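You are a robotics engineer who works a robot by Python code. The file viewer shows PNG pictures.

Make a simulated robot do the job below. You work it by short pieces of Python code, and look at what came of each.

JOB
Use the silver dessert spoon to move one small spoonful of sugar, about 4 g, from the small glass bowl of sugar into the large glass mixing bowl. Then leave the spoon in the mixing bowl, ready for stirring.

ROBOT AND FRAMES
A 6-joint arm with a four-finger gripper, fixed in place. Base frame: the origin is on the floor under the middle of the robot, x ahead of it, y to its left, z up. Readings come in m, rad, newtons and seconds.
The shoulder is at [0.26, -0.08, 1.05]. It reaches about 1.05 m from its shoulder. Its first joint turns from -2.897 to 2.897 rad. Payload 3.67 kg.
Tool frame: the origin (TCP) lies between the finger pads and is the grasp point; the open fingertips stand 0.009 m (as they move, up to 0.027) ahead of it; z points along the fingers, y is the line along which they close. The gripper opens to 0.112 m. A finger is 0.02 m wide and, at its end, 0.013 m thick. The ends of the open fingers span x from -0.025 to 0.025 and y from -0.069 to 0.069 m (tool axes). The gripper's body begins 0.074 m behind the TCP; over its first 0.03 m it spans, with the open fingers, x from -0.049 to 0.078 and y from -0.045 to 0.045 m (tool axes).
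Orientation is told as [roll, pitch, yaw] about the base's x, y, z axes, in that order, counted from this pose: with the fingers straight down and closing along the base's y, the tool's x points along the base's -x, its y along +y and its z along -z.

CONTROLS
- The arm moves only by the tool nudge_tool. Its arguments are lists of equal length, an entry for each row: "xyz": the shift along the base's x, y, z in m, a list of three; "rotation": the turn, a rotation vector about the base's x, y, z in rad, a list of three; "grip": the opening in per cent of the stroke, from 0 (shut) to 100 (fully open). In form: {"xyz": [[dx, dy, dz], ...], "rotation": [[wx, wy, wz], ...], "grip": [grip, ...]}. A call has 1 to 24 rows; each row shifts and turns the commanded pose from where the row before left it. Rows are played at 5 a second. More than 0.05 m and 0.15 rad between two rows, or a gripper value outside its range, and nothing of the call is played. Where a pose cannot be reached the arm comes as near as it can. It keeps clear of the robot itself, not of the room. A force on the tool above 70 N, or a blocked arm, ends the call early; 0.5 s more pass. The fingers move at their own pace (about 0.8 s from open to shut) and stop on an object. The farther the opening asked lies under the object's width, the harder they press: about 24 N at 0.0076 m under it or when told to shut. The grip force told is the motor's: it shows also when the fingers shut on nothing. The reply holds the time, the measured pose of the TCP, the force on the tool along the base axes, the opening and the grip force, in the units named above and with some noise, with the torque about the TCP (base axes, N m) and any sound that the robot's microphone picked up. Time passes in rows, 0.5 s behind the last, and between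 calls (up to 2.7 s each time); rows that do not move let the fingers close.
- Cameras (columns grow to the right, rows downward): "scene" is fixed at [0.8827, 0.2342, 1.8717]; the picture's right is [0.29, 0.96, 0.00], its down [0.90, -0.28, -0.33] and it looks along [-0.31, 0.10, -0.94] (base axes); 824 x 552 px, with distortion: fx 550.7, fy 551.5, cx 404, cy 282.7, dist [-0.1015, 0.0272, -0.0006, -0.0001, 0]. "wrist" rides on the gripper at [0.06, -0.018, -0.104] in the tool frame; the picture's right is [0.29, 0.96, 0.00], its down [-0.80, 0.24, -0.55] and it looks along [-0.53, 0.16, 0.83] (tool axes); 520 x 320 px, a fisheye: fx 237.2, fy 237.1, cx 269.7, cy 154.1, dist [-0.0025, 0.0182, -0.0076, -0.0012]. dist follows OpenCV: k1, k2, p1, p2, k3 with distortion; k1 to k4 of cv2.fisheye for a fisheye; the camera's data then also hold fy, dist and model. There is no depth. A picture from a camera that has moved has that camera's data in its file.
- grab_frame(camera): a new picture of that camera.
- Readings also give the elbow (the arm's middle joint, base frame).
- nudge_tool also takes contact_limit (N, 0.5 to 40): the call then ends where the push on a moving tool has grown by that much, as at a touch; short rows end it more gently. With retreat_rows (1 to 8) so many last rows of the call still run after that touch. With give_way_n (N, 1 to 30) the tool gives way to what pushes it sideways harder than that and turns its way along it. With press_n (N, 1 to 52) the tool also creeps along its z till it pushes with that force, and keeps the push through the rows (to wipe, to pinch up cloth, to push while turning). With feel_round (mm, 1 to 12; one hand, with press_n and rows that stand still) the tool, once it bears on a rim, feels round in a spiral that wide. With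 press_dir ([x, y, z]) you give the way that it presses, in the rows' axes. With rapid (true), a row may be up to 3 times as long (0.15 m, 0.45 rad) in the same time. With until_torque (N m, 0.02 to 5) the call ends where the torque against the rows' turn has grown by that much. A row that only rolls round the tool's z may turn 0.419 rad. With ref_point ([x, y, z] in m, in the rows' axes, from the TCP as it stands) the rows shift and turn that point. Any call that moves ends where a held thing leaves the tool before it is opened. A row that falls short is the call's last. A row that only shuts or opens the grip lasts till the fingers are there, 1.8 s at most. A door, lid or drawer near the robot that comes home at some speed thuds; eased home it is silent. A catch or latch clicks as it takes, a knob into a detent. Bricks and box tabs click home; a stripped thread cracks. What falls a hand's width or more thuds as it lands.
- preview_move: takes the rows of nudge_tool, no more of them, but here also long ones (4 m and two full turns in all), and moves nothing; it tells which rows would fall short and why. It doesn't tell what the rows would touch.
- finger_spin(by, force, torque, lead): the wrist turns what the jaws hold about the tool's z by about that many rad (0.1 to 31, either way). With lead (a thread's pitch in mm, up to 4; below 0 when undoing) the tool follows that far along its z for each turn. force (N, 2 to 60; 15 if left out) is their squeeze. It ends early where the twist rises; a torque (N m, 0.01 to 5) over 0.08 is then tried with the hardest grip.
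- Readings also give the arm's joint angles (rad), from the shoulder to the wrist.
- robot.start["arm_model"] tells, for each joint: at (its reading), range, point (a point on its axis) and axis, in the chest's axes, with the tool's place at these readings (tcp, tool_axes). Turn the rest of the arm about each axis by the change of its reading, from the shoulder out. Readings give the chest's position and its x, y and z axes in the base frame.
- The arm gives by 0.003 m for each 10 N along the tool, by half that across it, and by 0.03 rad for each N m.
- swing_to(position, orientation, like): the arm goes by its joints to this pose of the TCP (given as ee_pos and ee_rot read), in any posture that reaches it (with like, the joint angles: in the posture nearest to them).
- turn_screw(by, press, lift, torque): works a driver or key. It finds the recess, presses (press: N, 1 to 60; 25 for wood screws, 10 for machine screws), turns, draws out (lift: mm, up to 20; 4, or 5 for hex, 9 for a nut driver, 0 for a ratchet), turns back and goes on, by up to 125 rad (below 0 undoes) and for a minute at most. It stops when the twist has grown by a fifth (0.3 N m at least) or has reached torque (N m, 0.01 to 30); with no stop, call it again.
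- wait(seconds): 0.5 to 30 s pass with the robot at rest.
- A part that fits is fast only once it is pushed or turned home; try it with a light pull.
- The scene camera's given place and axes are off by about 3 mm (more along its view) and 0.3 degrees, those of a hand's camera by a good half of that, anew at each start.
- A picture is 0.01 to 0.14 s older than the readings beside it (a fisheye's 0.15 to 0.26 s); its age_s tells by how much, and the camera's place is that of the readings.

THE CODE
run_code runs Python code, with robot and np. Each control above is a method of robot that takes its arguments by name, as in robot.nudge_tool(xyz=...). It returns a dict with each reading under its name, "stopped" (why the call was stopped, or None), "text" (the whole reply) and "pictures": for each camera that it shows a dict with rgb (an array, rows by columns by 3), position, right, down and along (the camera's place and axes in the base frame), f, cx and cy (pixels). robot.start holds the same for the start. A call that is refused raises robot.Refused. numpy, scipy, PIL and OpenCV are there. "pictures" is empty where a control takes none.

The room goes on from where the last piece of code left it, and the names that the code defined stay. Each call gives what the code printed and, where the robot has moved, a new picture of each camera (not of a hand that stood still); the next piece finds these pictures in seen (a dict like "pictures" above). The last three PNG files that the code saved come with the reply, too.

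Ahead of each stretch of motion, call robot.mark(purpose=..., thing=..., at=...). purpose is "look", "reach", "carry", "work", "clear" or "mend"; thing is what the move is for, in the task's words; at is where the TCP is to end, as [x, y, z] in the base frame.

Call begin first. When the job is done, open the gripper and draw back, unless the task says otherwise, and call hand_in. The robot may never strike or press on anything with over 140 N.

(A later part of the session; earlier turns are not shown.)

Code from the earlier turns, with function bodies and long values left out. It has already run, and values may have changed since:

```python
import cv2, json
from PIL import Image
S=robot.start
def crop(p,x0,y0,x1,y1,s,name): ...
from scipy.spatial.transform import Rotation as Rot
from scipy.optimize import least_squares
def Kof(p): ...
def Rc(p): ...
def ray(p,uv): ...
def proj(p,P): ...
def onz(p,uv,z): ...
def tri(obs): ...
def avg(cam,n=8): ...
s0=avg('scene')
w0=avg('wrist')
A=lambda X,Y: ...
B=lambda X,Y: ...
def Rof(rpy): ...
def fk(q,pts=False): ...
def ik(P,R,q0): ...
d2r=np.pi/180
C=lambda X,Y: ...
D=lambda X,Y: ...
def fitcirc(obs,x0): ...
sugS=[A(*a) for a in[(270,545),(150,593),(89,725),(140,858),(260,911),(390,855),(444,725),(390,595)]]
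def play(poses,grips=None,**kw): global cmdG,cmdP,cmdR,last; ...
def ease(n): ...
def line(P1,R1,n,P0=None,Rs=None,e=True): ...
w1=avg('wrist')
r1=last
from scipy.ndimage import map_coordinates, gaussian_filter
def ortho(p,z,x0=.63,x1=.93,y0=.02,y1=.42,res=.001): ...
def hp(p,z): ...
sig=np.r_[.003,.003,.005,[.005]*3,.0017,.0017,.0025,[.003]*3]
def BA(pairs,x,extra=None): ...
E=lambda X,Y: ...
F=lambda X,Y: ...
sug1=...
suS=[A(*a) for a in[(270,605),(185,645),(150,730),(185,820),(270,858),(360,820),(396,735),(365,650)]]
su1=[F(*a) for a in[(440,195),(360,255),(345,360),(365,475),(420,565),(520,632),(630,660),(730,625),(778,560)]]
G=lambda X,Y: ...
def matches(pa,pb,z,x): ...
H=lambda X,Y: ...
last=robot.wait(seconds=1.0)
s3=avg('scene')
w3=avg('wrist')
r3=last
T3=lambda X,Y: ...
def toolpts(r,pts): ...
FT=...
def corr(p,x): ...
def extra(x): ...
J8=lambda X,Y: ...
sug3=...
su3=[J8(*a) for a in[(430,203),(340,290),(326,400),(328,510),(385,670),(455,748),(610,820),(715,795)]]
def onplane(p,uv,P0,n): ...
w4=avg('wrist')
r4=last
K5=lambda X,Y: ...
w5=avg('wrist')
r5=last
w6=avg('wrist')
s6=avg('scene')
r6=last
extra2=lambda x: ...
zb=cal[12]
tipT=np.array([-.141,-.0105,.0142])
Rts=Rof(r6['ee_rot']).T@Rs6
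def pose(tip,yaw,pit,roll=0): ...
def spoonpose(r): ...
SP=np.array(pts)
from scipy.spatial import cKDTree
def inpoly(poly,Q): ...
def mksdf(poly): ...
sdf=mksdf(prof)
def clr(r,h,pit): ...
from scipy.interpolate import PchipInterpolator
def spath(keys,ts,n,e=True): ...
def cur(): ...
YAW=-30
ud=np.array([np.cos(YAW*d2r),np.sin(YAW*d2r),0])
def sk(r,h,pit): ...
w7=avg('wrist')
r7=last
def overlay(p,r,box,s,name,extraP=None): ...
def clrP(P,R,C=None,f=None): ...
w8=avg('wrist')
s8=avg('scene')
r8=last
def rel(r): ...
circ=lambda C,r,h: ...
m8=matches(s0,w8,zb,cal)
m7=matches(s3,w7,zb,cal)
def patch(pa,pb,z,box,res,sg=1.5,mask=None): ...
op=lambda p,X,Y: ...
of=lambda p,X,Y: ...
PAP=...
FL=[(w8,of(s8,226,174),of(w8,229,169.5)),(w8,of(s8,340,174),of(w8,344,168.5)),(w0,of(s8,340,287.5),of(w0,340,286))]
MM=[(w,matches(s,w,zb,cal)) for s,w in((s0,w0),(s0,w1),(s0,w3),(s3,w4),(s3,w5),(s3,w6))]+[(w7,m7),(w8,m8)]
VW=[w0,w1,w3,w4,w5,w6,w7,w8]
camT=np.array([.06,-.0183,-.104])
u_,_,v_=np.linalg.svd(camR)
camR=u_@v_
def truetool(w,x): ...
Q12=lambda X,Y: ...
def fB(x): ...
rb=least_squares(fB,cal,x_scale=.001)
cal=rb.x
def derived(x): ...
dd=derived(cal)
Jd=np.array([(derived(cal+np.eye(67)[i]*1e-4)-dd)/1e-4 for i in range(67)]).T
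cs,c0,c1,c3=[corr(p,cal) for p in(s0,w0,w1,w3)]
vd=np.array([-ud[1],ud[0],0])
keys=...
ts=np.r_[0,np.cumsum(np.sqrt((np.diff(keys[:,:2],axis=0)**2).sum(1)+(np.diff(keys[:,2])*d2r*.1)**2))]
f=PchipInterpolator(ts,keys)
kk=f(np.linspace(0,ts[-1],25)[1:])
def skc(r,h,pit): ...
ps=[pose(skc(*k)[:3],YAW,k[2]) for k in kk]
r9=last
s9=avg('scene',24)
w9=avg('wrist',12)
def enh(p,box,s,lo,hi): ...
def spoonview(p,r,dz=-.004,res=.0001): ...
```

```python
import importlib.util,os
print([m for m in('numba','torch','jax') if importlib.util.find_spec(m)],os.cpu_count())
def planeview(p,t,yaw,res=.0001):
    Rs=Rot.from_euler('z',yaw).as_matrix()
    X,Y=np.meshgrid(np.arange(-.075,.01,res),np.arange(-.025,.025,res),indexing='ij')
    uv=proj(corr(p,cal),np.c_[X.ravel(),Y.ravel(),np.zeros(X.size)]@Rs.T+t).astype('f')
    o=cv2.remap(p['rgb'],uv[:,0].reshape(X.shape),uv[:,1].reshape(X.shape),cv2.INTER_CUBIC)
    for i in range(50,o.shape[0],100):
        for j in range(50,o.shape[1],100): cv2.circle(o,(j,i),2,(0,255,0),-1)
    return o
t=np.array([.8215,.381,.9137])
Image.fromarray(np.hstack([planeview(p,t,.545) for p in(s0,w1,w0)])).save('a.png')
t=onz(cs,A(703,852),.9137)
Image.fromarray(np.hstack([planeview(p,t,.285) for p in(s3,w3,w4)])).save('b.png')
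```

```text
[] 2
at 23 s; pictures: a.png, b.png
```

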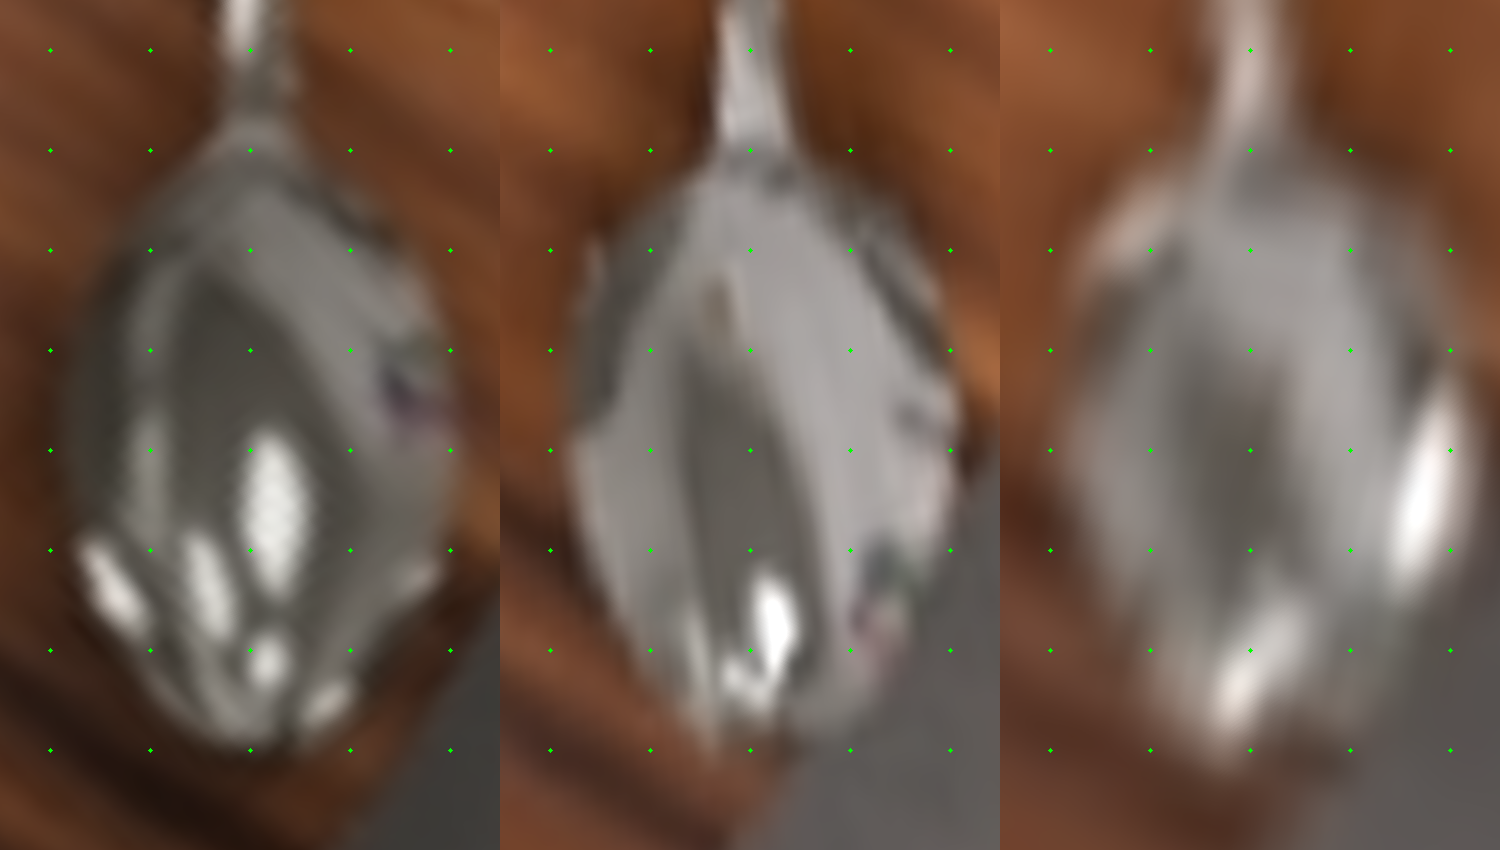

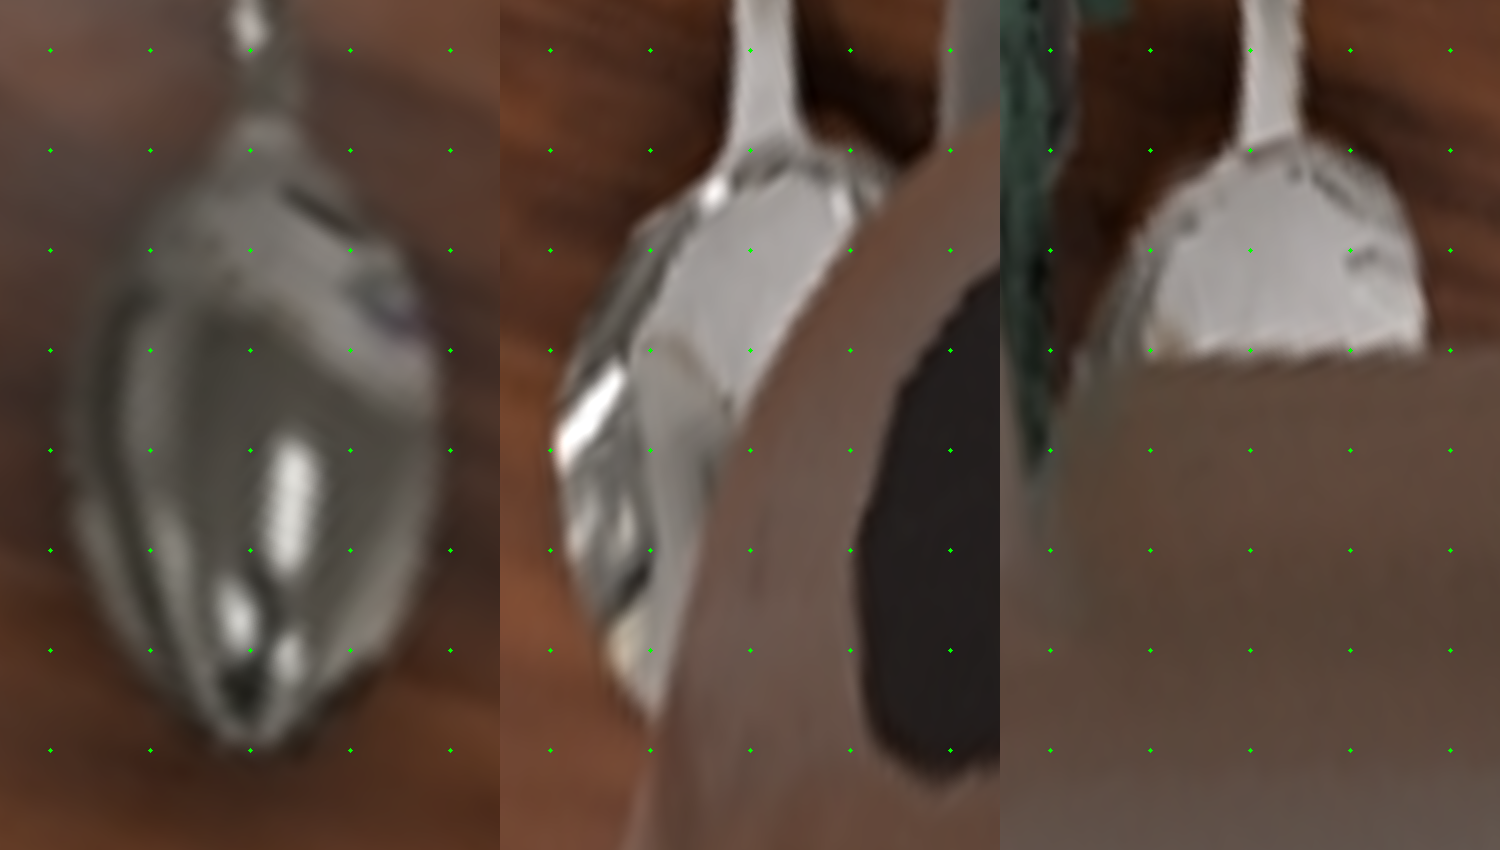

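```python
import time
RP=.0016;MPART=4/3*np.pi*RP**3/.56*850e3   # grams per grain, bulk 0.85 g/ml
gr=np.arange(0,.07,.00025);gz=np.arange(-.005,.09,.00025)
Gb=sdf(np.array(np.meshgrid(np.maximum(gr,.004),gz,indexing='ij')).reshape(2,-1).T).reshape(len(gr),len(gz));Gbr,Gbz=np.gradient(Gb,.00025)
rr,aa=np.meshgrid(np.sqrt(np.linspace(0,1,160)),np.linspace(0,2*np.pi,600));rr=rr.ravel();aa=aa.ravel()
SS=np.c_[-.0315+.031*rr*np.cos(aa),.0185*rr*np.sin(aa)*(1-.06*rr*np.cos(aa)),-.0135*(1-rr**2)**.95-.0005];SS[:,2]-=SS[:,0]*.015
ST=cKDTree(SS);g0=np.array([-.067,-.024,-.019]);gs=.0005;gn=(144,96,50)
GP=g0+gs*np.array(np.meshgrid(*[np.arange(n) for n in gn],indexing='ij')).reshape(3,-1).T
Gs=np.minimum(ST.query(GP,distance_upper_bound=.0045)[0],.0045).reshape(gn);Gsg=np.gradient(Gs,gs)
def dem(X,path,T,mu=.4,muw=.55,dt=3.5e-4,dz=0):
    X=X.copy();N=len(X);V=np.zeros_like(X);k=1.2e6;c=350;keys_old=np.zeros(0,int);Tt=np.zeros((0,3));Tb=np.zeros((N,3));Ts=np.zeros((N,3))
    def cf(n,ov,v,Tg,mu):
        vn=(v*n).sum(1);fn=np.maximum(k*ov-c*vn,0)*(ov>0);vt=v-vn[:,None]*n
        Tg=Tg-(Tg*n).sum(1)[:,None]*n+vt*dt;ft=-.6*k*Tg;m=np.sqrt((ft*ft).sum(1))+1e-12;s=np.minimum(1,mu*fn/m)[:,None]
        return fn[:,None]*n+ft*s-(s>=1)*100*vt,Tg*s
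    n_=int(T/dt);K=path(np.linspace(0,1,n_+1)) if path else None
    if path: RS=Rot.from_euler('xyz',K[:,[5,4,3]]*d2r).as_matrix()
    for it in range(n_):
        if it%12==0:
            pr=cKDTree(X).query_pairs(2*RP+.0005,output_type='ndarray');ky=pr[:,0]*N+pr[:,1];o=np.argsort(ky);pr=pr[o];ky=ky[o];I,J=pr.T
            T2=np.zeros((len(ky),3))
            if len(keys_old): q=np.minimum(np.searchsorted(keys_old,ky),len(keys_old)-1);ok=keys_old[q]==ky;T2[ok]=Tt[q[ok]]
            Tt=T2;keys_old=ky
        d=X[I]-X[J];L=np.sqrt((d*d).sum(1));f,Tt=cf(d/L[:,None],2*RP-L,V[I]-V[J],Tt,mu)
        Fo=np.stack([np.bincount(I,f[:,a],N)-np.bincount(J,f[:,a],N) for a in range(3)],1).astype(float);Fo[:,2]-=9.81
        r=np.hypot(X[:,0],X[:,1])+1e-9;co=[r/.00025,(X[:,2]+.005)/.00025];ds=map_coordinates(Gb,co,order=1,mode='nearest');m=ds<RP;Tb[~m]=0
        co=[a[m] for a in co];nr=map_coordinates(Gbr,co,order=1,mode='nearest');nz=map_coordinates(Gbz,co,order=1,mode='nearest')
        n=np.c_[nr*X[m,0]/r[m],nr*X[m,1]/r[m],nz];n/=np.linalg.norm(n,axis=1)[:,None]+1e-9
        f,Tb[m]=cf(n,RP-ds[m],V[m],Tb[m],muw);Fo[m]+=f
        if path:
            Q=(X-K[it,:3])@RS[it];co=((Q-g0)/gs).T;ds=map_coordinates(Gs,co,order=1,cval=1)-.0008;m=ds<RP;Ts[~m]=0
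            if m.any():
                n=np.stack([map_coordinates(g,co[:,m],order=1) for g in Gsg],1)@RS[it].T;n/=np.linalg.norm(n,axis=1)[:,None]+1e-9
                vs=(Q[m]@RS[it+1].T+K[it+1,:3]-X[m])/dt;f,Ts[m]=cf(n,RP-ds[m],V[m]-vs,Ts[m],muw);Fo[m]+=f
        V+=Fo*dt;V*=1-4*dt;X+=V*dt
    return X
def mkpath(keys):
    keys=np.array(keys,float)
    if keys.shape[1]==3: keys=np.c_[keys[:,0],0*keys[:,0],keys[:,1],0*keys[:,0],keys[:,2],0*keys[:,0]]
    ts=np.r_[0,np.cumsum(np.sqrt((np.diff(keys[:,:3],axis=0)**2).sum(1)+((np.diff(keys[:,3:],axis=0)*d2r*.03)**2).sum(1)))]
    return PchipInterpolator(ts/ts[-1],keys)
def onspoon(X,path):
    K=path(1.);Q=(X-K[:3])@Rot.from_euler('xyz',K[[5,4,3]]*d2r).as_matrix();m=(Q[:,2]>-.016)&(np.abs(Q[:,1])<.02)&(Q[:,0]<.001)&(Q[:,0]>-.063)
    return m,Q[m]
rs=np.random.RandomState(0);g=np.array(np.meshgrid(np.arange(-.04,.04,.0034),np.arange(-.04,.04,.0034),np.arange(.006,.03,.0033))).reshape(3,-1).T
g[:,:2]+=(np.round(g[:,2:]/.0033)%2)*.0015;g+=rs.uniform(-1e-4,1e-4,g.shape);g=g[sdf(np.c_[np.maximum(np.hypot(g[:,0],g[:,1]),.004),g[:,2]])>RP];g=g[np.argsort(g[:,2])][:int(31.8*.85/MPART)]
t0=time.time();X0=dem(g,None,.4,mu=.2);print(len(X0),MPART,np.percentile(X0[:,2],[50,80,90,99]),time.time()-t0)
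path1=mkpath(keys);X1=dem(X0,path1,2.0);m,Q=onspoon(X1,path1);print(m.sum()*MPART,Q.min(0),Q.max(0),time.time()-t0)
def draw(X,m):
    im=np.zeros((400,400,3),'uint8')
    for i in np.argsort(X[:,2]):
        v=int(np.clip((X[i,2]-(.04 if m[i] else 0))/.026*255,30,255));cv2.circle(im,(int(200+X[i,1]*4000),int(200+X[i,0]*4000)),7,(v,v,0 if m[i] else v),-1)
    return im
Image.fromarray(np.hstack([draw(X0,m*False),draw(X1,m),draw(X1[~m],m*False)])).save('a.png')
```

```text
1037 0.026042307101757672 [0.0098 0.0129 0.0143 0.0162] 1.1286647319793701
3.0729922380074055 [-0.0236 -0.0162 -0.0103] [-0.0012  0.0119  0.006 ] 7.435723304748535
at 23 s; pictures: a.png
```

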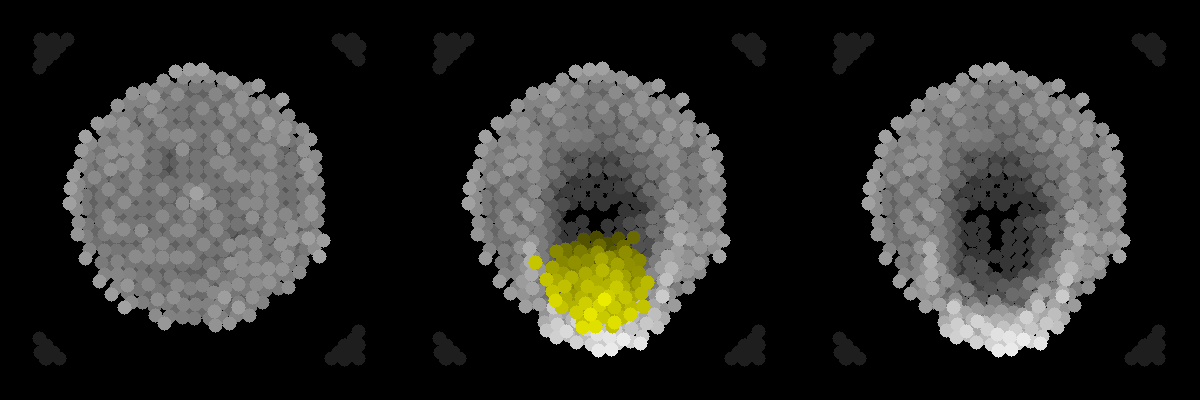

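```python
g=np.array(np.meshgrid(np.arange(-.04,.04,.0034),np.arange(-.04,.04,.0034),np.arange(.006,.03,.0033))).reshape(3,-1).T
g[:,:2]+=(np.round(g[:,2:]/.0033)%2)*.0015;g+=rs.uniform(-1e-4,1e-4,g.shape);rg=np.hypot(g[:,0],g[:,1]);g=g[(rg<.045)&(sdf(np.c_[np.maximum(rg,.004),g[:,2]])>RP)];g=g[np.argsort(g[:,2]+.25*np.maximum(np.hypot(g[:,0],g[:,1])-.022,0))][:int(31.8*.85/MPART)]
X0=dem(g,None,.4,mu=.2)
def foot(Q):
    im=np.zeros((350,250),'uint8')
    for q in Q: cv2.circle(im,(int(125+q[1]*5000),int(330+q[0]*5000)),8,1,-1)
    im=cv2.morphologyEx(im,cv2.MORPH_CLOSE,cv2.getStructuringElement(cv2.MORPH_ELLIPSE,(21,21)));return im.sum()*.04
def rep(X,path,tag):
    m,Q=onspoon(X,path);print(tag,'g %.2f area %d len %.1f top %.1f'%(m.sum()*MPART,foot(Q),-np.percentile(Q[:,0],2)*1000+1.6,Q[:,2].max()*1000+1.6));return m
keys2=[(.033,.058,0),(.02,.045,20),(.008,.028,36),(.004,.014,42),(.006,.0055,41),(.012,.0062,35),(.019,.0072,31),(.025,.009,28),(.030,.0135,24),(.0345,.019,20),(.038,.027,16),(.039,.038,10),(.037,.050,4),(.033,.058,0)]
print([round(clr(*k),4) for k in keys2])
st={};ims=[]
for mu,muw in((.4,.55),(.22,.5),(.15,.35)):
    X1=dem(X0,path1,2.0,mu,muw);m=rep(X1,path1,('first',mu,muw));st[mu,muw]=X1;a=draw(X1,m)
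    p2=mkpath(keys2);X2=dem(X1,p2,2.4,mu,muw);m=rep(X2,p2,'second');ims.append(np.vstack([a,draw(X2,m)]))
Image.fromarray(np.hstack(ims)).save('a.png')
```

```text
[np.float64(0.0131), np.float64(0.0191), np.float64(0.0104), np.float64(0.0053), np.float64(0.0008), np.float64(0.0007), np.float64(0.0009), np.float64(0.0017), np.float64(0.0017), np.float64(0.0017), np.float64(0.0027), np.float64(0.0058), np.float64(0.0108), np.float64(0.0131)]
('first', 0.4, 0.55) g 3.57 area 561 len 25.6 top 7.5
second g 4.14 area 624 len 27.8 top 8.0
('first', 0.22, 0.5) g 2.94 area 494 len 24.1 top 6.4
second g 3.67 area 591 len 27.0 top 6.8
('first', 0.15, 0.35) g 2.99 area 608 len 31.6 top 3.6
second g 3.75 area 647 len 31.8 top 5.0
at 23 s; pictures: a.png
```

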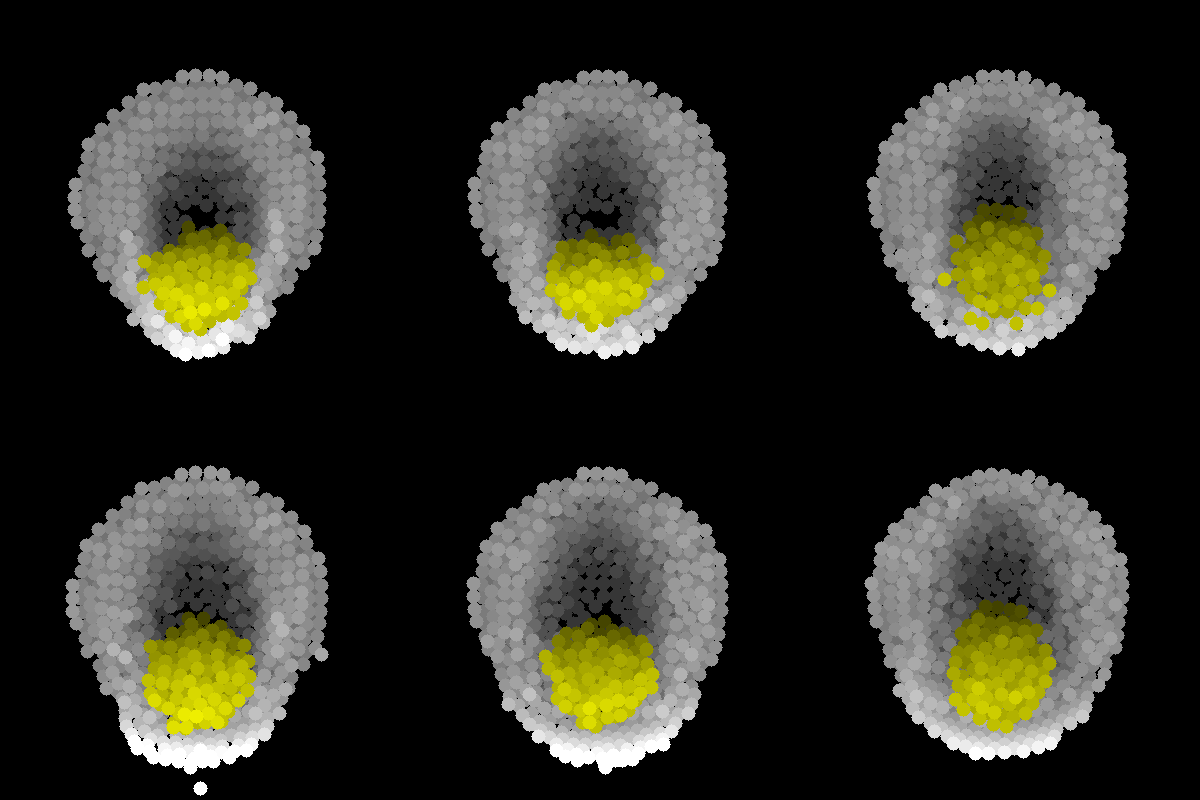

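```python
def yawed(keys,yaws,lat=None,roll=None):
    out=[]
    for i,((r,h,p),y) in enumerate(zip(keys,yaws)):
        l=0 if lat is None else lat[i];a=y*d2r
        out.append([r*np.cos(a)-l*np.sin(a),r*np.sin(a)+l*np.cos(a),h,y,p,0 if roll is None else roll[i]])
    return np.array(out)
def clr6(K):
    Q=SP@Rot.from_euler('xyz',K[[5,4,3]]*d2r).as_matrix().T+K[:3];return sdf(np.c_[np.hypot(Q[:,0],Q[:,1]),Q[:,2]]).min()
kA=[(.033,.058,0),(.02,.045,20),(.008,.028,36),(.004,.014,42),(.006,.0058,41),(.012,.0066,35),(.019,.0075,31),(.025,.009,28),(.030,.0135,24),(.0335,.020,19),(.034,.028,14.5),(.033,.038,9),(.033,.050,3),(.033,.058,0)]
kC=[(.033,.058,0),(.015,.048,25),(-.004,.032,48),(-.006,.018,54),(-.003,.008,53),(.002,.0058,47),(.007,.006,40),(.012,.0066,35),(.019,.0075,31),(.025,.009,28),(.030,.0135,24),(.0335,.020,19),(.034,.028,14.5),(.033,.038,9),(.033,.050,3),(.033,.058,0)]
cands={'A':yawed(kA,[0]*14),'A45':yawed(kA,[0,25,42]+[45]*11),'C0':yawed(kC,[0]*16),'C50':yawed(kC,[0,25,46]+[50]*13)}
for n,K in cands.items():
    p2=mkpath(K);print(n,min(clr6(k) for k in p2(np.linspace(0,1,60))))
    for mu,muw in((.22,.5),(.15,.35)):
        X2=dem(st[mu,muw],p2,2.2,mu,muw);m=rep(X2,p2,(n,mu));print('   highest left',X2[~m][:,2].max().round(4))
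```

```text
A 0.0010325137822647993
('A', 0.22) g 3.46 area 578 len 26.4 top 6.5
   highest left 0.0261
('A', 0.15) g 3.72 area 636 len 32.4 top 5.9
   highest left 0.0235
A45 0.0010353650610364223
('A45', 0.22) g 3.54 area 574 len 26.3 top 7.3
   highest left 0.0258
('A45', 0.15) g 3.83 area 629 len 32.4 top 4.5
   highest left 0.0238
C0 0.0010330158323493973
('C0', 0.22) g 3.52 area 580 len 26.8 top 5.9
   highest left 0.0266
('C0', 0.15) g 3.23 area 616 len 31.5 top 4.2
   highest left 0.0243
C50 0.0010335274795170851
('C50', 0.22) g 3.54 area 563 len 26.6 top 6.2
   highest left 0.0274
('C50', 0.15) g 3.23 area 583 len 30.8 top 3.7
   highest left 0.0259
at 23 s; pictures: none, as the robot has not moved
```

```python
kB=[(.033,.058,0),(.033,.085,-14),(.033,.105,-24),(.033,.085,-12)]+kA
kD=[(.033,.058,0),(.024,.045,18),(.016,.028,30),(.014,.014,33),(.016,.008,32),(.021,.009,30),(.026,.012,26),(.030,.020,20),(.032,.028,15),(.033,.038,9),(.033,.050,3),(.033,.058,0)]
kE=[(.033,.058,0),(.024,.045,18),(.014,.028,30),(.011,.014,35),(.012,.0066,35),(.019,.0075,31),(.025,.009,28),(.030,.0135,24),(.0335,.020,19),(.034,.028,14.5),(.033,.038,9),(.033,.050,3),(.033,.058,0)]
cands={'B':yawed(kB,[0]*18),'D':yawed(kD,[0]*12,[0,-.002,-.004,-.003,.001,.006,.008,.007,.004,0,0,0],[0,-5,-15,-22,-24,-22,-15,-5,0,0,0,0]),'BE':yawed(kB[:4]+kE,[0]*17),'BE40':yawed(kB[:4]+kE,[0,5,12,20,28,36]+[40]*11)}
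for n,K in cands.items():
    p2=mkpath(K);print(n,min(clr6(k) for k in p2(np.linspace(0,1,80))))
    for mu,muw in((.22,.5),(.15,.35)):
        X2=dem(st[mu,muw],p2,2.2 if n=='D' else 3.2,mu,muw);m=rep(X2,p2,(n,mu));print('   highest left',X2[~m][:,2].max().round(4))
```

```text
B 0.0010409891311230501
('B', 0.22) g 4.22 area 779 len 37.2 top 6.4
   highest left 0.0276
('B', 0.15) g 3.91 area 689 len 32.9 top 6.4
   highest left 0.0245
D 0.000784873528940983
('D', 0.22) g 3.65 area 615 len 28.3 top 7.0
   highest left 0.0272
('D', 0.15) g 3.83 area 696 len 32.5 top 4.9
   highest left 0.0245
BE 0.0010531078237564697
('BE', 0.22) g 4.22 area 835 len 41.6 top 7.0
   highest left 0.027
('BE', 0.15) g 4.06 area 780 len 38.2 top 5.4
   highest left 0.0248
BE40 0.0010514823502988456
('BE40', 0.22) g 4.32 area 830 len 41.3 top 6.0
   highest left 0.0243
('BE40', 0.15) g 4.01 area 735 len 37.7 top 5.3
   highest left 0.0228
at 23 s; pictures: none, as the robot has not moved
```

```python
k0=cur();k1=skc(.031,.112,-24)
ps=spath([k0,k1],[0,1],7);print([round(clrP(*p),4) for p in ps],min((SP@(R@Rts).T+P+R@tipT)[:,2].min() for P,R in ps)-zb)
robot.mark(purpose='work',thing='sugar in the spoon',at=ps[-1][0].round(4).tolist())
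play(ps)
w10=avg('wrist');s10=avg('scene',20);r10=last;print(rel(r10))
crop(s10,315,380,415,480,10,'a.png')
Image.fromarray(np.hstack([spoonview(s9,r9,-.008),spoonview(s10,r10,-.008)])).save('b.png')
```

```text
[np.float64(0.0141), np.float64(0.0166), np.float64(0.0198), np.float64(0.0228), np.float64(0.0237), np.float64(0.0215), np.float64(0.0207)] 0.0214235925940347
clock: 24.3
ee_pos: [0.7127, 0.2387, 0.9676]
ee_rot: [-0.036, -0.411, -0.437]
force: [0.7, 1.0, 0.2]
wrist_torque: [-0.02, 0.01, 0.02]
grip_width: 0.0113
grasp_force: 24.1
joint angles: [-0.887, 0.426, 0.0, 2.014, -0.632, 0.737, 1.815]
elbow: [0.3958, 0.0867, 1.4222]
joints allow a turn about the tool's z of: [1.222, -4.712]
chest position: [0.2624, -0.0002, 1.0494]
chest axes: [[1.0, 0.0, -0.0014], [0.0, 1.0, -0.0006], [0.0014, 0.0006, 1.0]]
(array([0.0281, 0.0016, 0.113 ]), array([ -0.0255, -23.9762, -30.0569]))
at 25 s; pictures: scene, wrist, a.png, b.png
```

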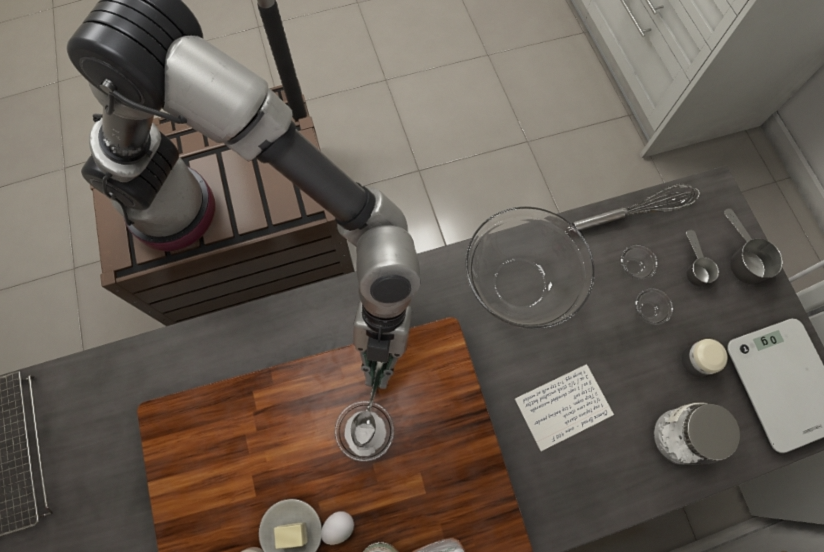

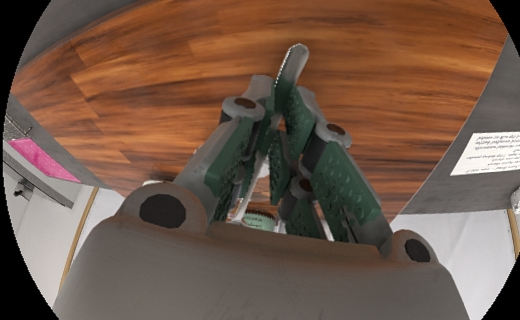

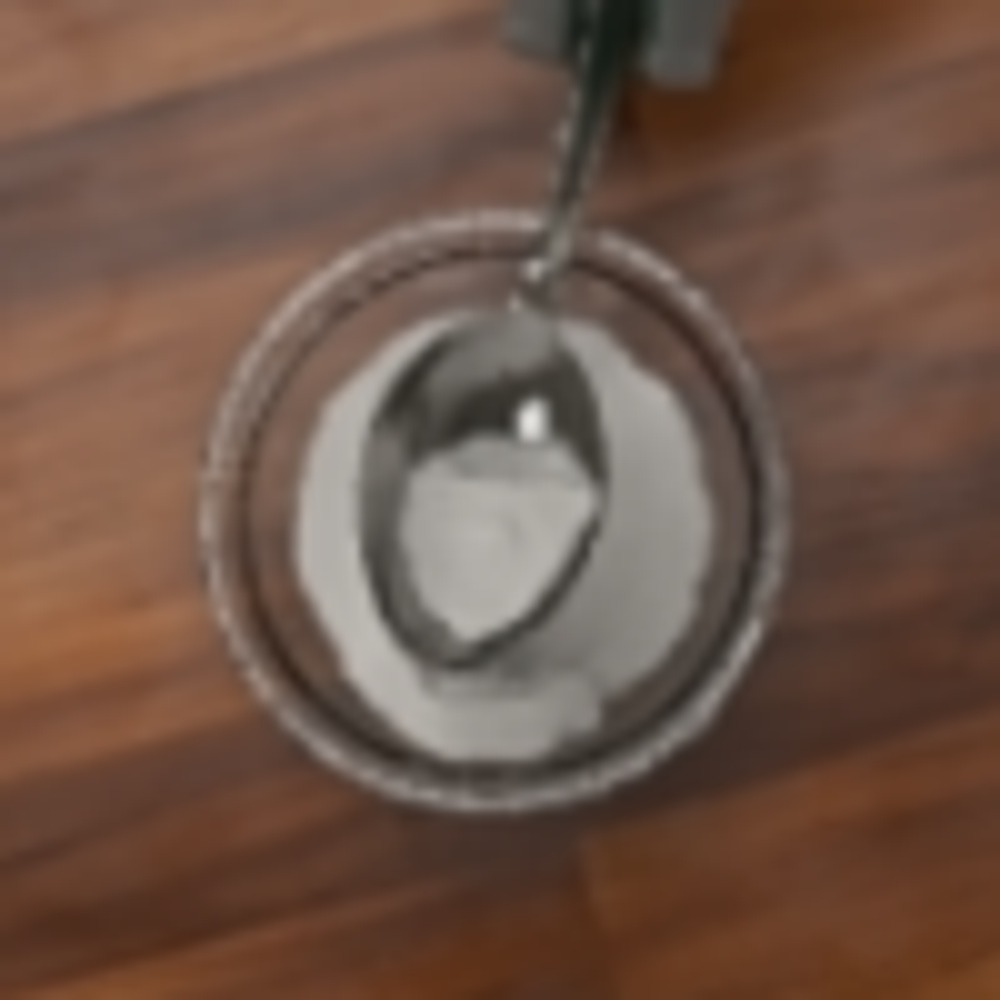

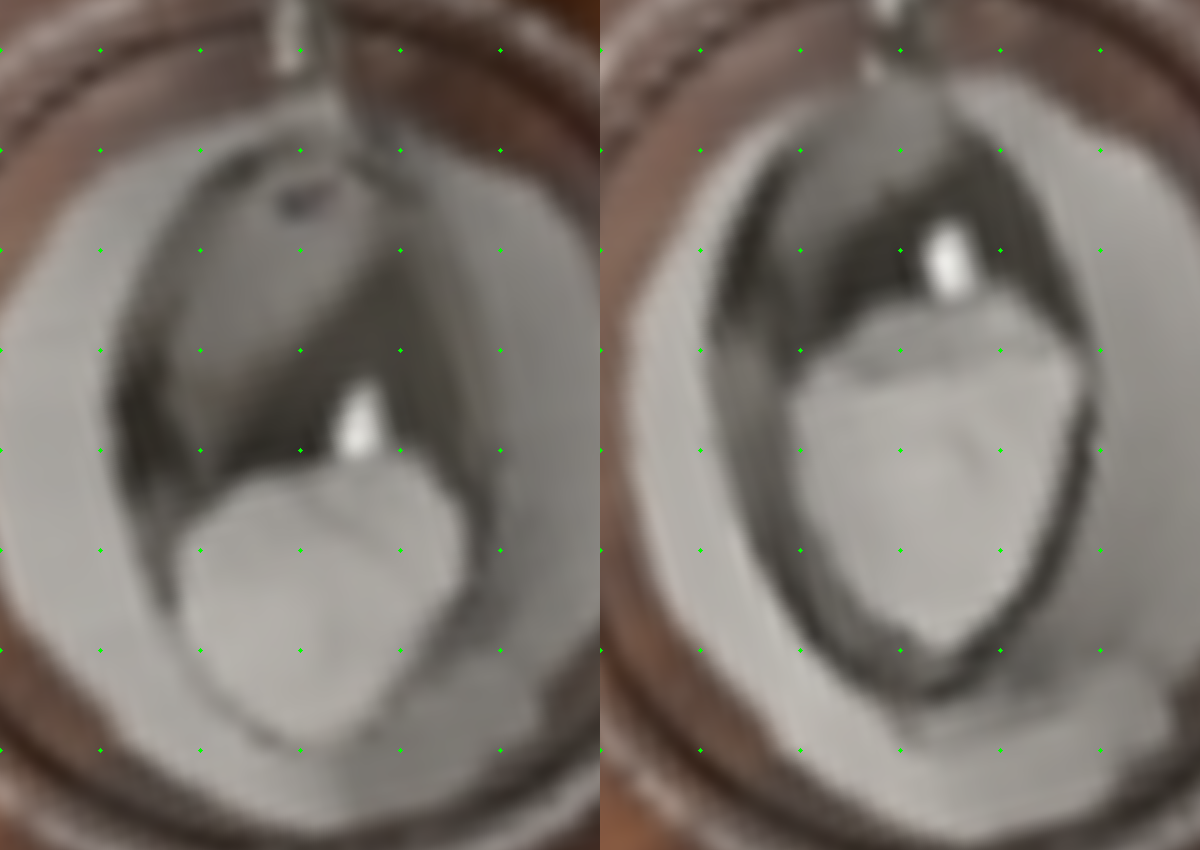

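```python
pT=mkpath([(.033,.058,0),(.031,.112,-24),(.031,.125,-24)]);st2={}
for mu,muw in((.22,.5),(.15,.35)):
    st2[mu,muw]=dem(st[mu,muw],pT,1.0,mu,muw);rep(st2[mu,muw],pT,('tilted',mu))
X1=dem(X0,path1,2.0,.1,.5);rep(X1,path1,'first .1');st2[.1,.5]=dem(X1,pT,1.0,.1,.5);rep(st2[.1,.5],pT,'tilted .1')
k_in=[(.031,.125,-24),(.030,.064,2),(.022,.044,20)]
k_out=[(.034,.028,14.5),(.033,.038,9),(.033,.050,3),(.033,.058,0)]
kE2=k_in+[(.014,.028,30),(.011,.014,35),(.012,.0066,35),(.019,.0075,31),(.025,.009,28),(.030,.0135,24),(.0335,.020,19)]+k_out
kF=k_in+[(.008,.028,36),(.005,.014,42),(.007,.0058,41),(.013,.0062,36),(.019,.0072,32),(.024,.009,29),(.029,.0135,25),(.0325,.020,20)]+k_out
cands={'E':yawed(kE2,[0]*14),'Fsweep':yawed(kF,[0]*15,[0,0,.002,.005,.006,.006,.004,0,-.005,-.008,-.008,-.005,0,0,0]),'F45':yawed(kF,[0,-25,-40]+[-45]*12)}
for n,K in cands.items():
    p2=mkpath(K);print(n,min(clr6(k) for k in p2(np.linspace(0,1,80))))
    for mu,muw in st2:
        X2=dem(st2[mu,muw],p2,2.6,mu,muw);m=rep(X2,p2,(n,mu))
```

```text
('tilted', 0.22) g 2.94 area 559 len 41.3 top -0.3
('tilted', 0.15) g 2.99 area 590 len 47.3 top -1.7
first .1 g 3.02 area 589 len 30.6 top 4.1
tilted .1 g 3.02 area 761 len 45.2 top 3.5
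E 0.0010516678936235704
('E', 0.22) g 4.19 area 819 len 40.5 top 5.9
('E', 0.15) g 4.04 area 743 len 37.4 top 5.0
('E', 0.1) g 4.06 area 933 len 45.1 top 6.0
Fsweep 0.000821887922355313
('Fsweep', 0.22) g 4.17 area 803 len 37.5 top 6.4
('Fsweep', 0.15) g 4.04 area 693 len 32.7 top 5.1
('Fsweep', 0.1) g 4.38 area 912 len 43.7 top 4.6
F45 0.0008281786312622641
('F45', 0.22) g 4.14 area 774 len 37.3 top 6.1
('F45', 0.15) g 3.85 area 685 len 33.5 top 4.8
('F45', 0.1) g 4.06 area 899 len 44.4 top 3.5
at 25 s; pictures: none, as the robot has not moved
```

```python
rows=[(.031,.104,-20),(.031,.088,-12),(.030,.072,-4),(.029,.060,4),(.026,.051,12),(.022,.042,20),(.017,.032,27),(.013,.022,32.5),(.011,.013,35.5),(.012,.0068,35.5),(.016,.0070,33),(.020,.0075,30.5),(.024,.0086,28.3),(.0275,.0108,26.2),(.0305,.0138,23.8),(.033,.0175,21),(.0345,.022,18),(.035,.028,14.5),(.034,.036,10),(.033,.045,5.5),(.033,.054,1),(.033,.062,-3),(.033,.066,-5)]
print([round(clr(*k),4) for k in rows])
ps=[pose(skc(*k)[:3]-vd*.0005,YAW,k[2]) for k in rows]
robot.mark(purpose='work',thing='sugar in the small glass bowl',at=ps[-1][0].round(4).tolist())
play(ps,contact_limit=3.5)
w11=avg('wrist');s11=avg('scene',20);r11=last;print(rel(r11))
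crop(s11,315,380,415,480,10,'a.png')
Image.fromarray(np.hstack([spoonview(s9,r9,-.006),spoonview(s11,r11,-.006)])).save('b.png');crop(w11,150,20,390,240,4,'c.png')
```

```text
[np.float64(0.0239), np.float64(0.0246), np.float64(0.0216), np.float64(0.0212), np.float64(0.0217), np.float64(0.0189), np.float64(0.014), np.float64(0.0097), np.float64(0.0072), np.float64(0.0014), np.float64(0.0011), np.float64(0.001), np.float64(0.0016), np.float64(0.0016), np.float64(0.0016), np.float64(0.0021), np.float64(0.0029), np.float64(0.0039), np.float64(0.0055), np.float64(0.0081), np.float64(0.0107), np.float64(0.0127), np.float64(0.0136)]
clock: 30.3
ee_pos: [0.7081, 0.2409, 0.9664]
ee_rot: [-0.003, -0.083, -0.444]
force: [0.4, 0.0, -1.1]
wrist_torque: [0.01, 0.07, -0.02]
grip_width: 0.0107
grasp_force: 23.0
joint angles: [-0.78, 0.452, 0.0, 1.831, -0.106, 0.838, 1.295]
elbow: [0.4156, 0.0758, 1.4146]
joints allow a turn about the tool's z of: [1.571, -4.189]
chest position: [0.2625, -0.0002, 1.0493]
chest axes: [[1.0, 0.0, -0.0015], [0.0, 1.0, -0.0006], [0.0015, 0.0006, 1.0]]
(array([0.0299, 0.0012, 0.0657]), array([  0.2386,  -5.0966, -30.0566]))
at 30 s; pictures: scene, wrist, a.png, b.png, c.png
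```

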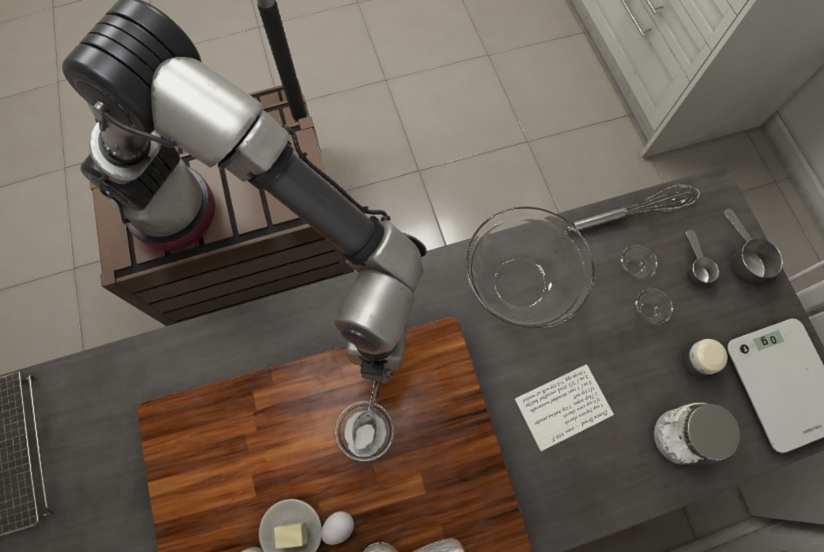

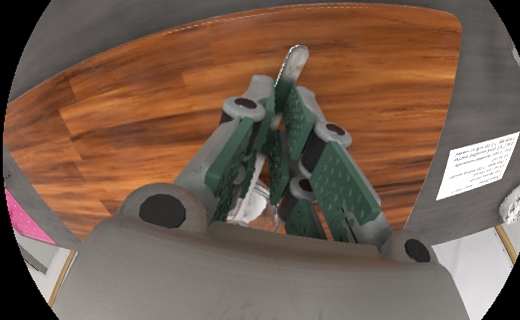

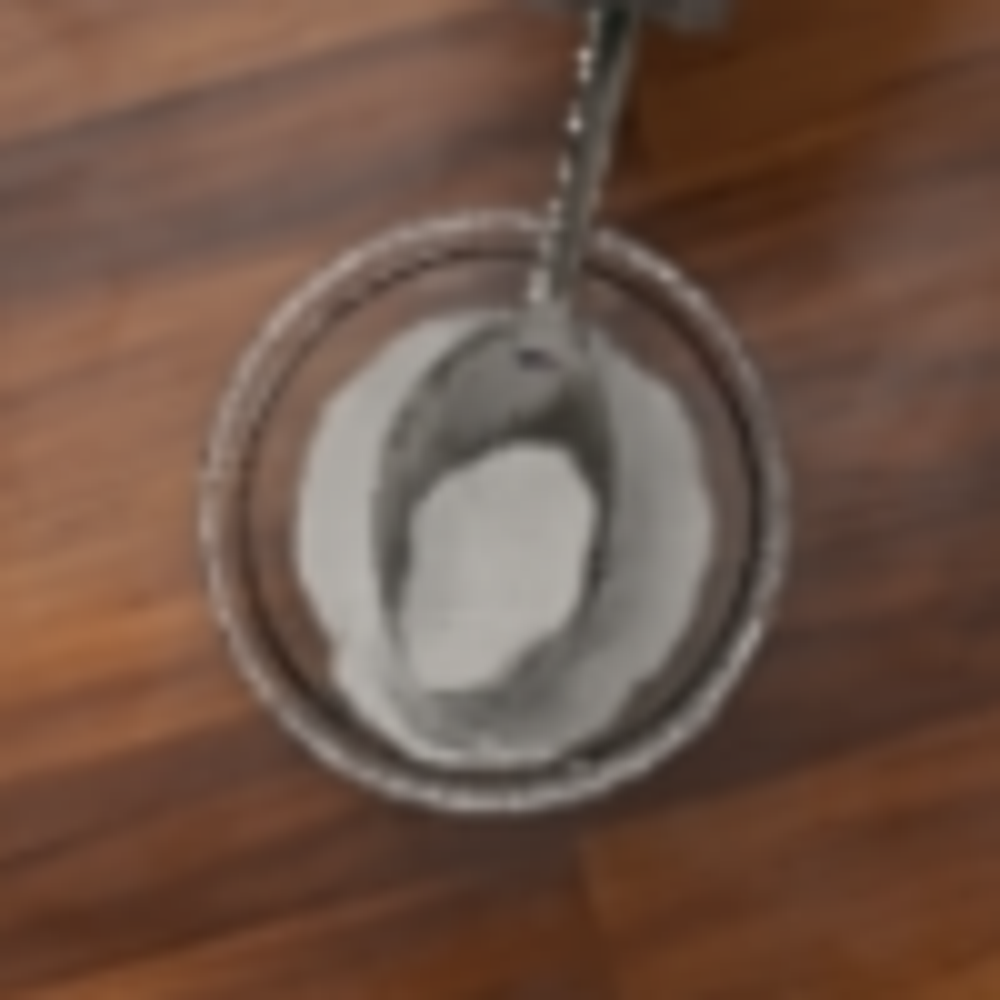

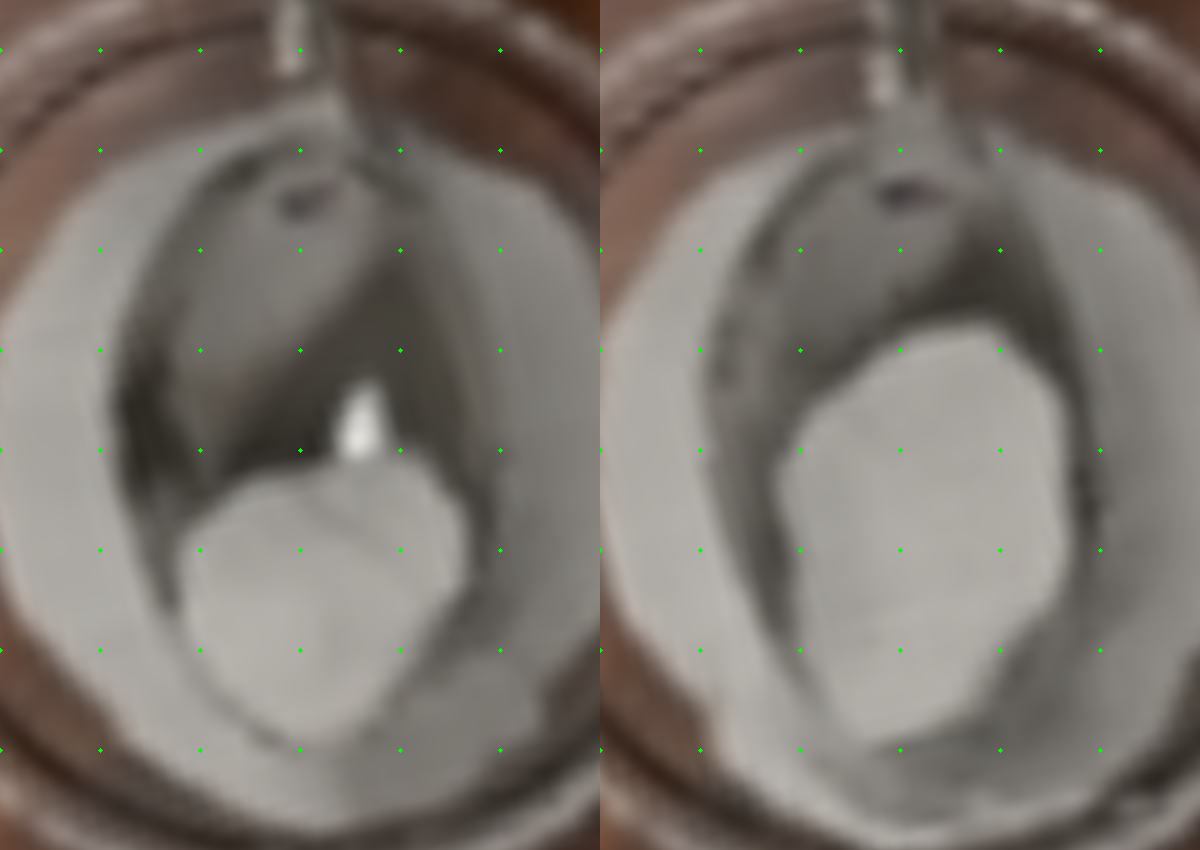

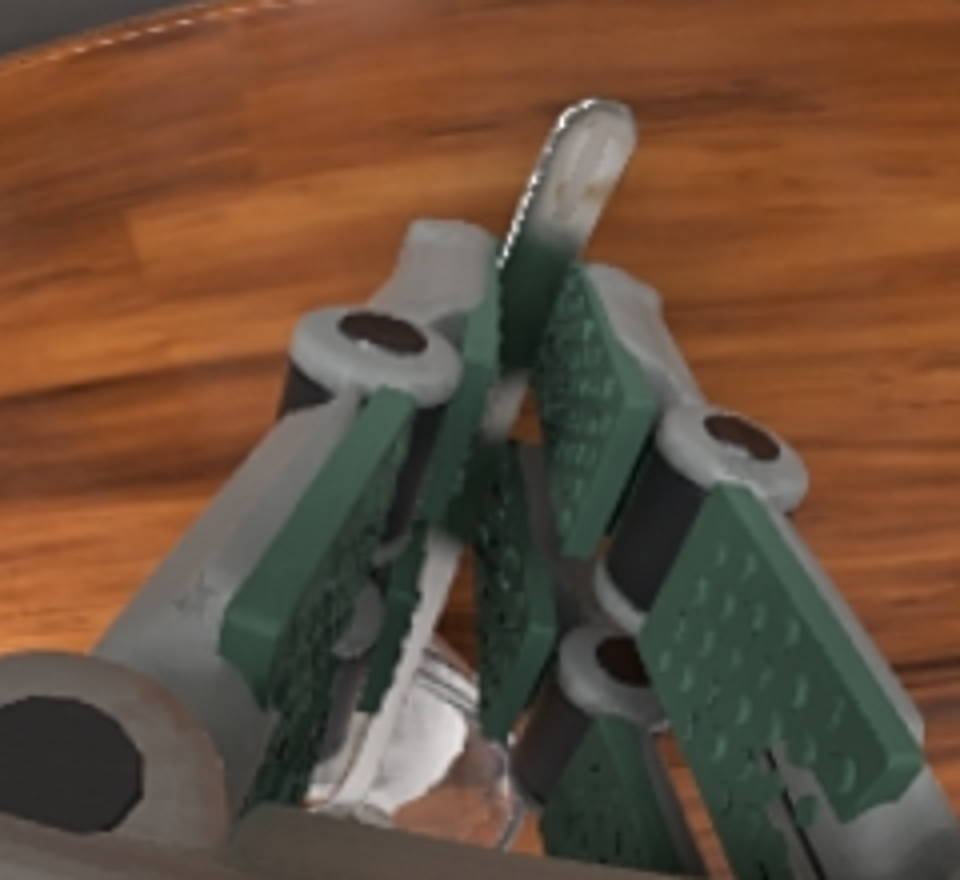

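```python
def cr(p,box,s): return np.array(Image.fromarray(p['rgb']).crop(box).resize(((box[2]-box[0])*s,(box[3]-box[1])*s),Image.BICUBIC))
Image.fromarray(np.vstack([np.hstack([cr(w,(265,38,315,98),8) for w in(w6,w9,w10,w11)]),np.hstack([cr(w,(215,175,265,232),8) for w in(w6,w9,w10,w11)])])).save('a.png')
Image.fromarray(np.hstack([spoonview(s,r,0) for s,r in((s6,r6),(s10,r10),(s11,r11))])).save('b.png')
```

```text
at 30 s; pictures: a.png, b.png
```

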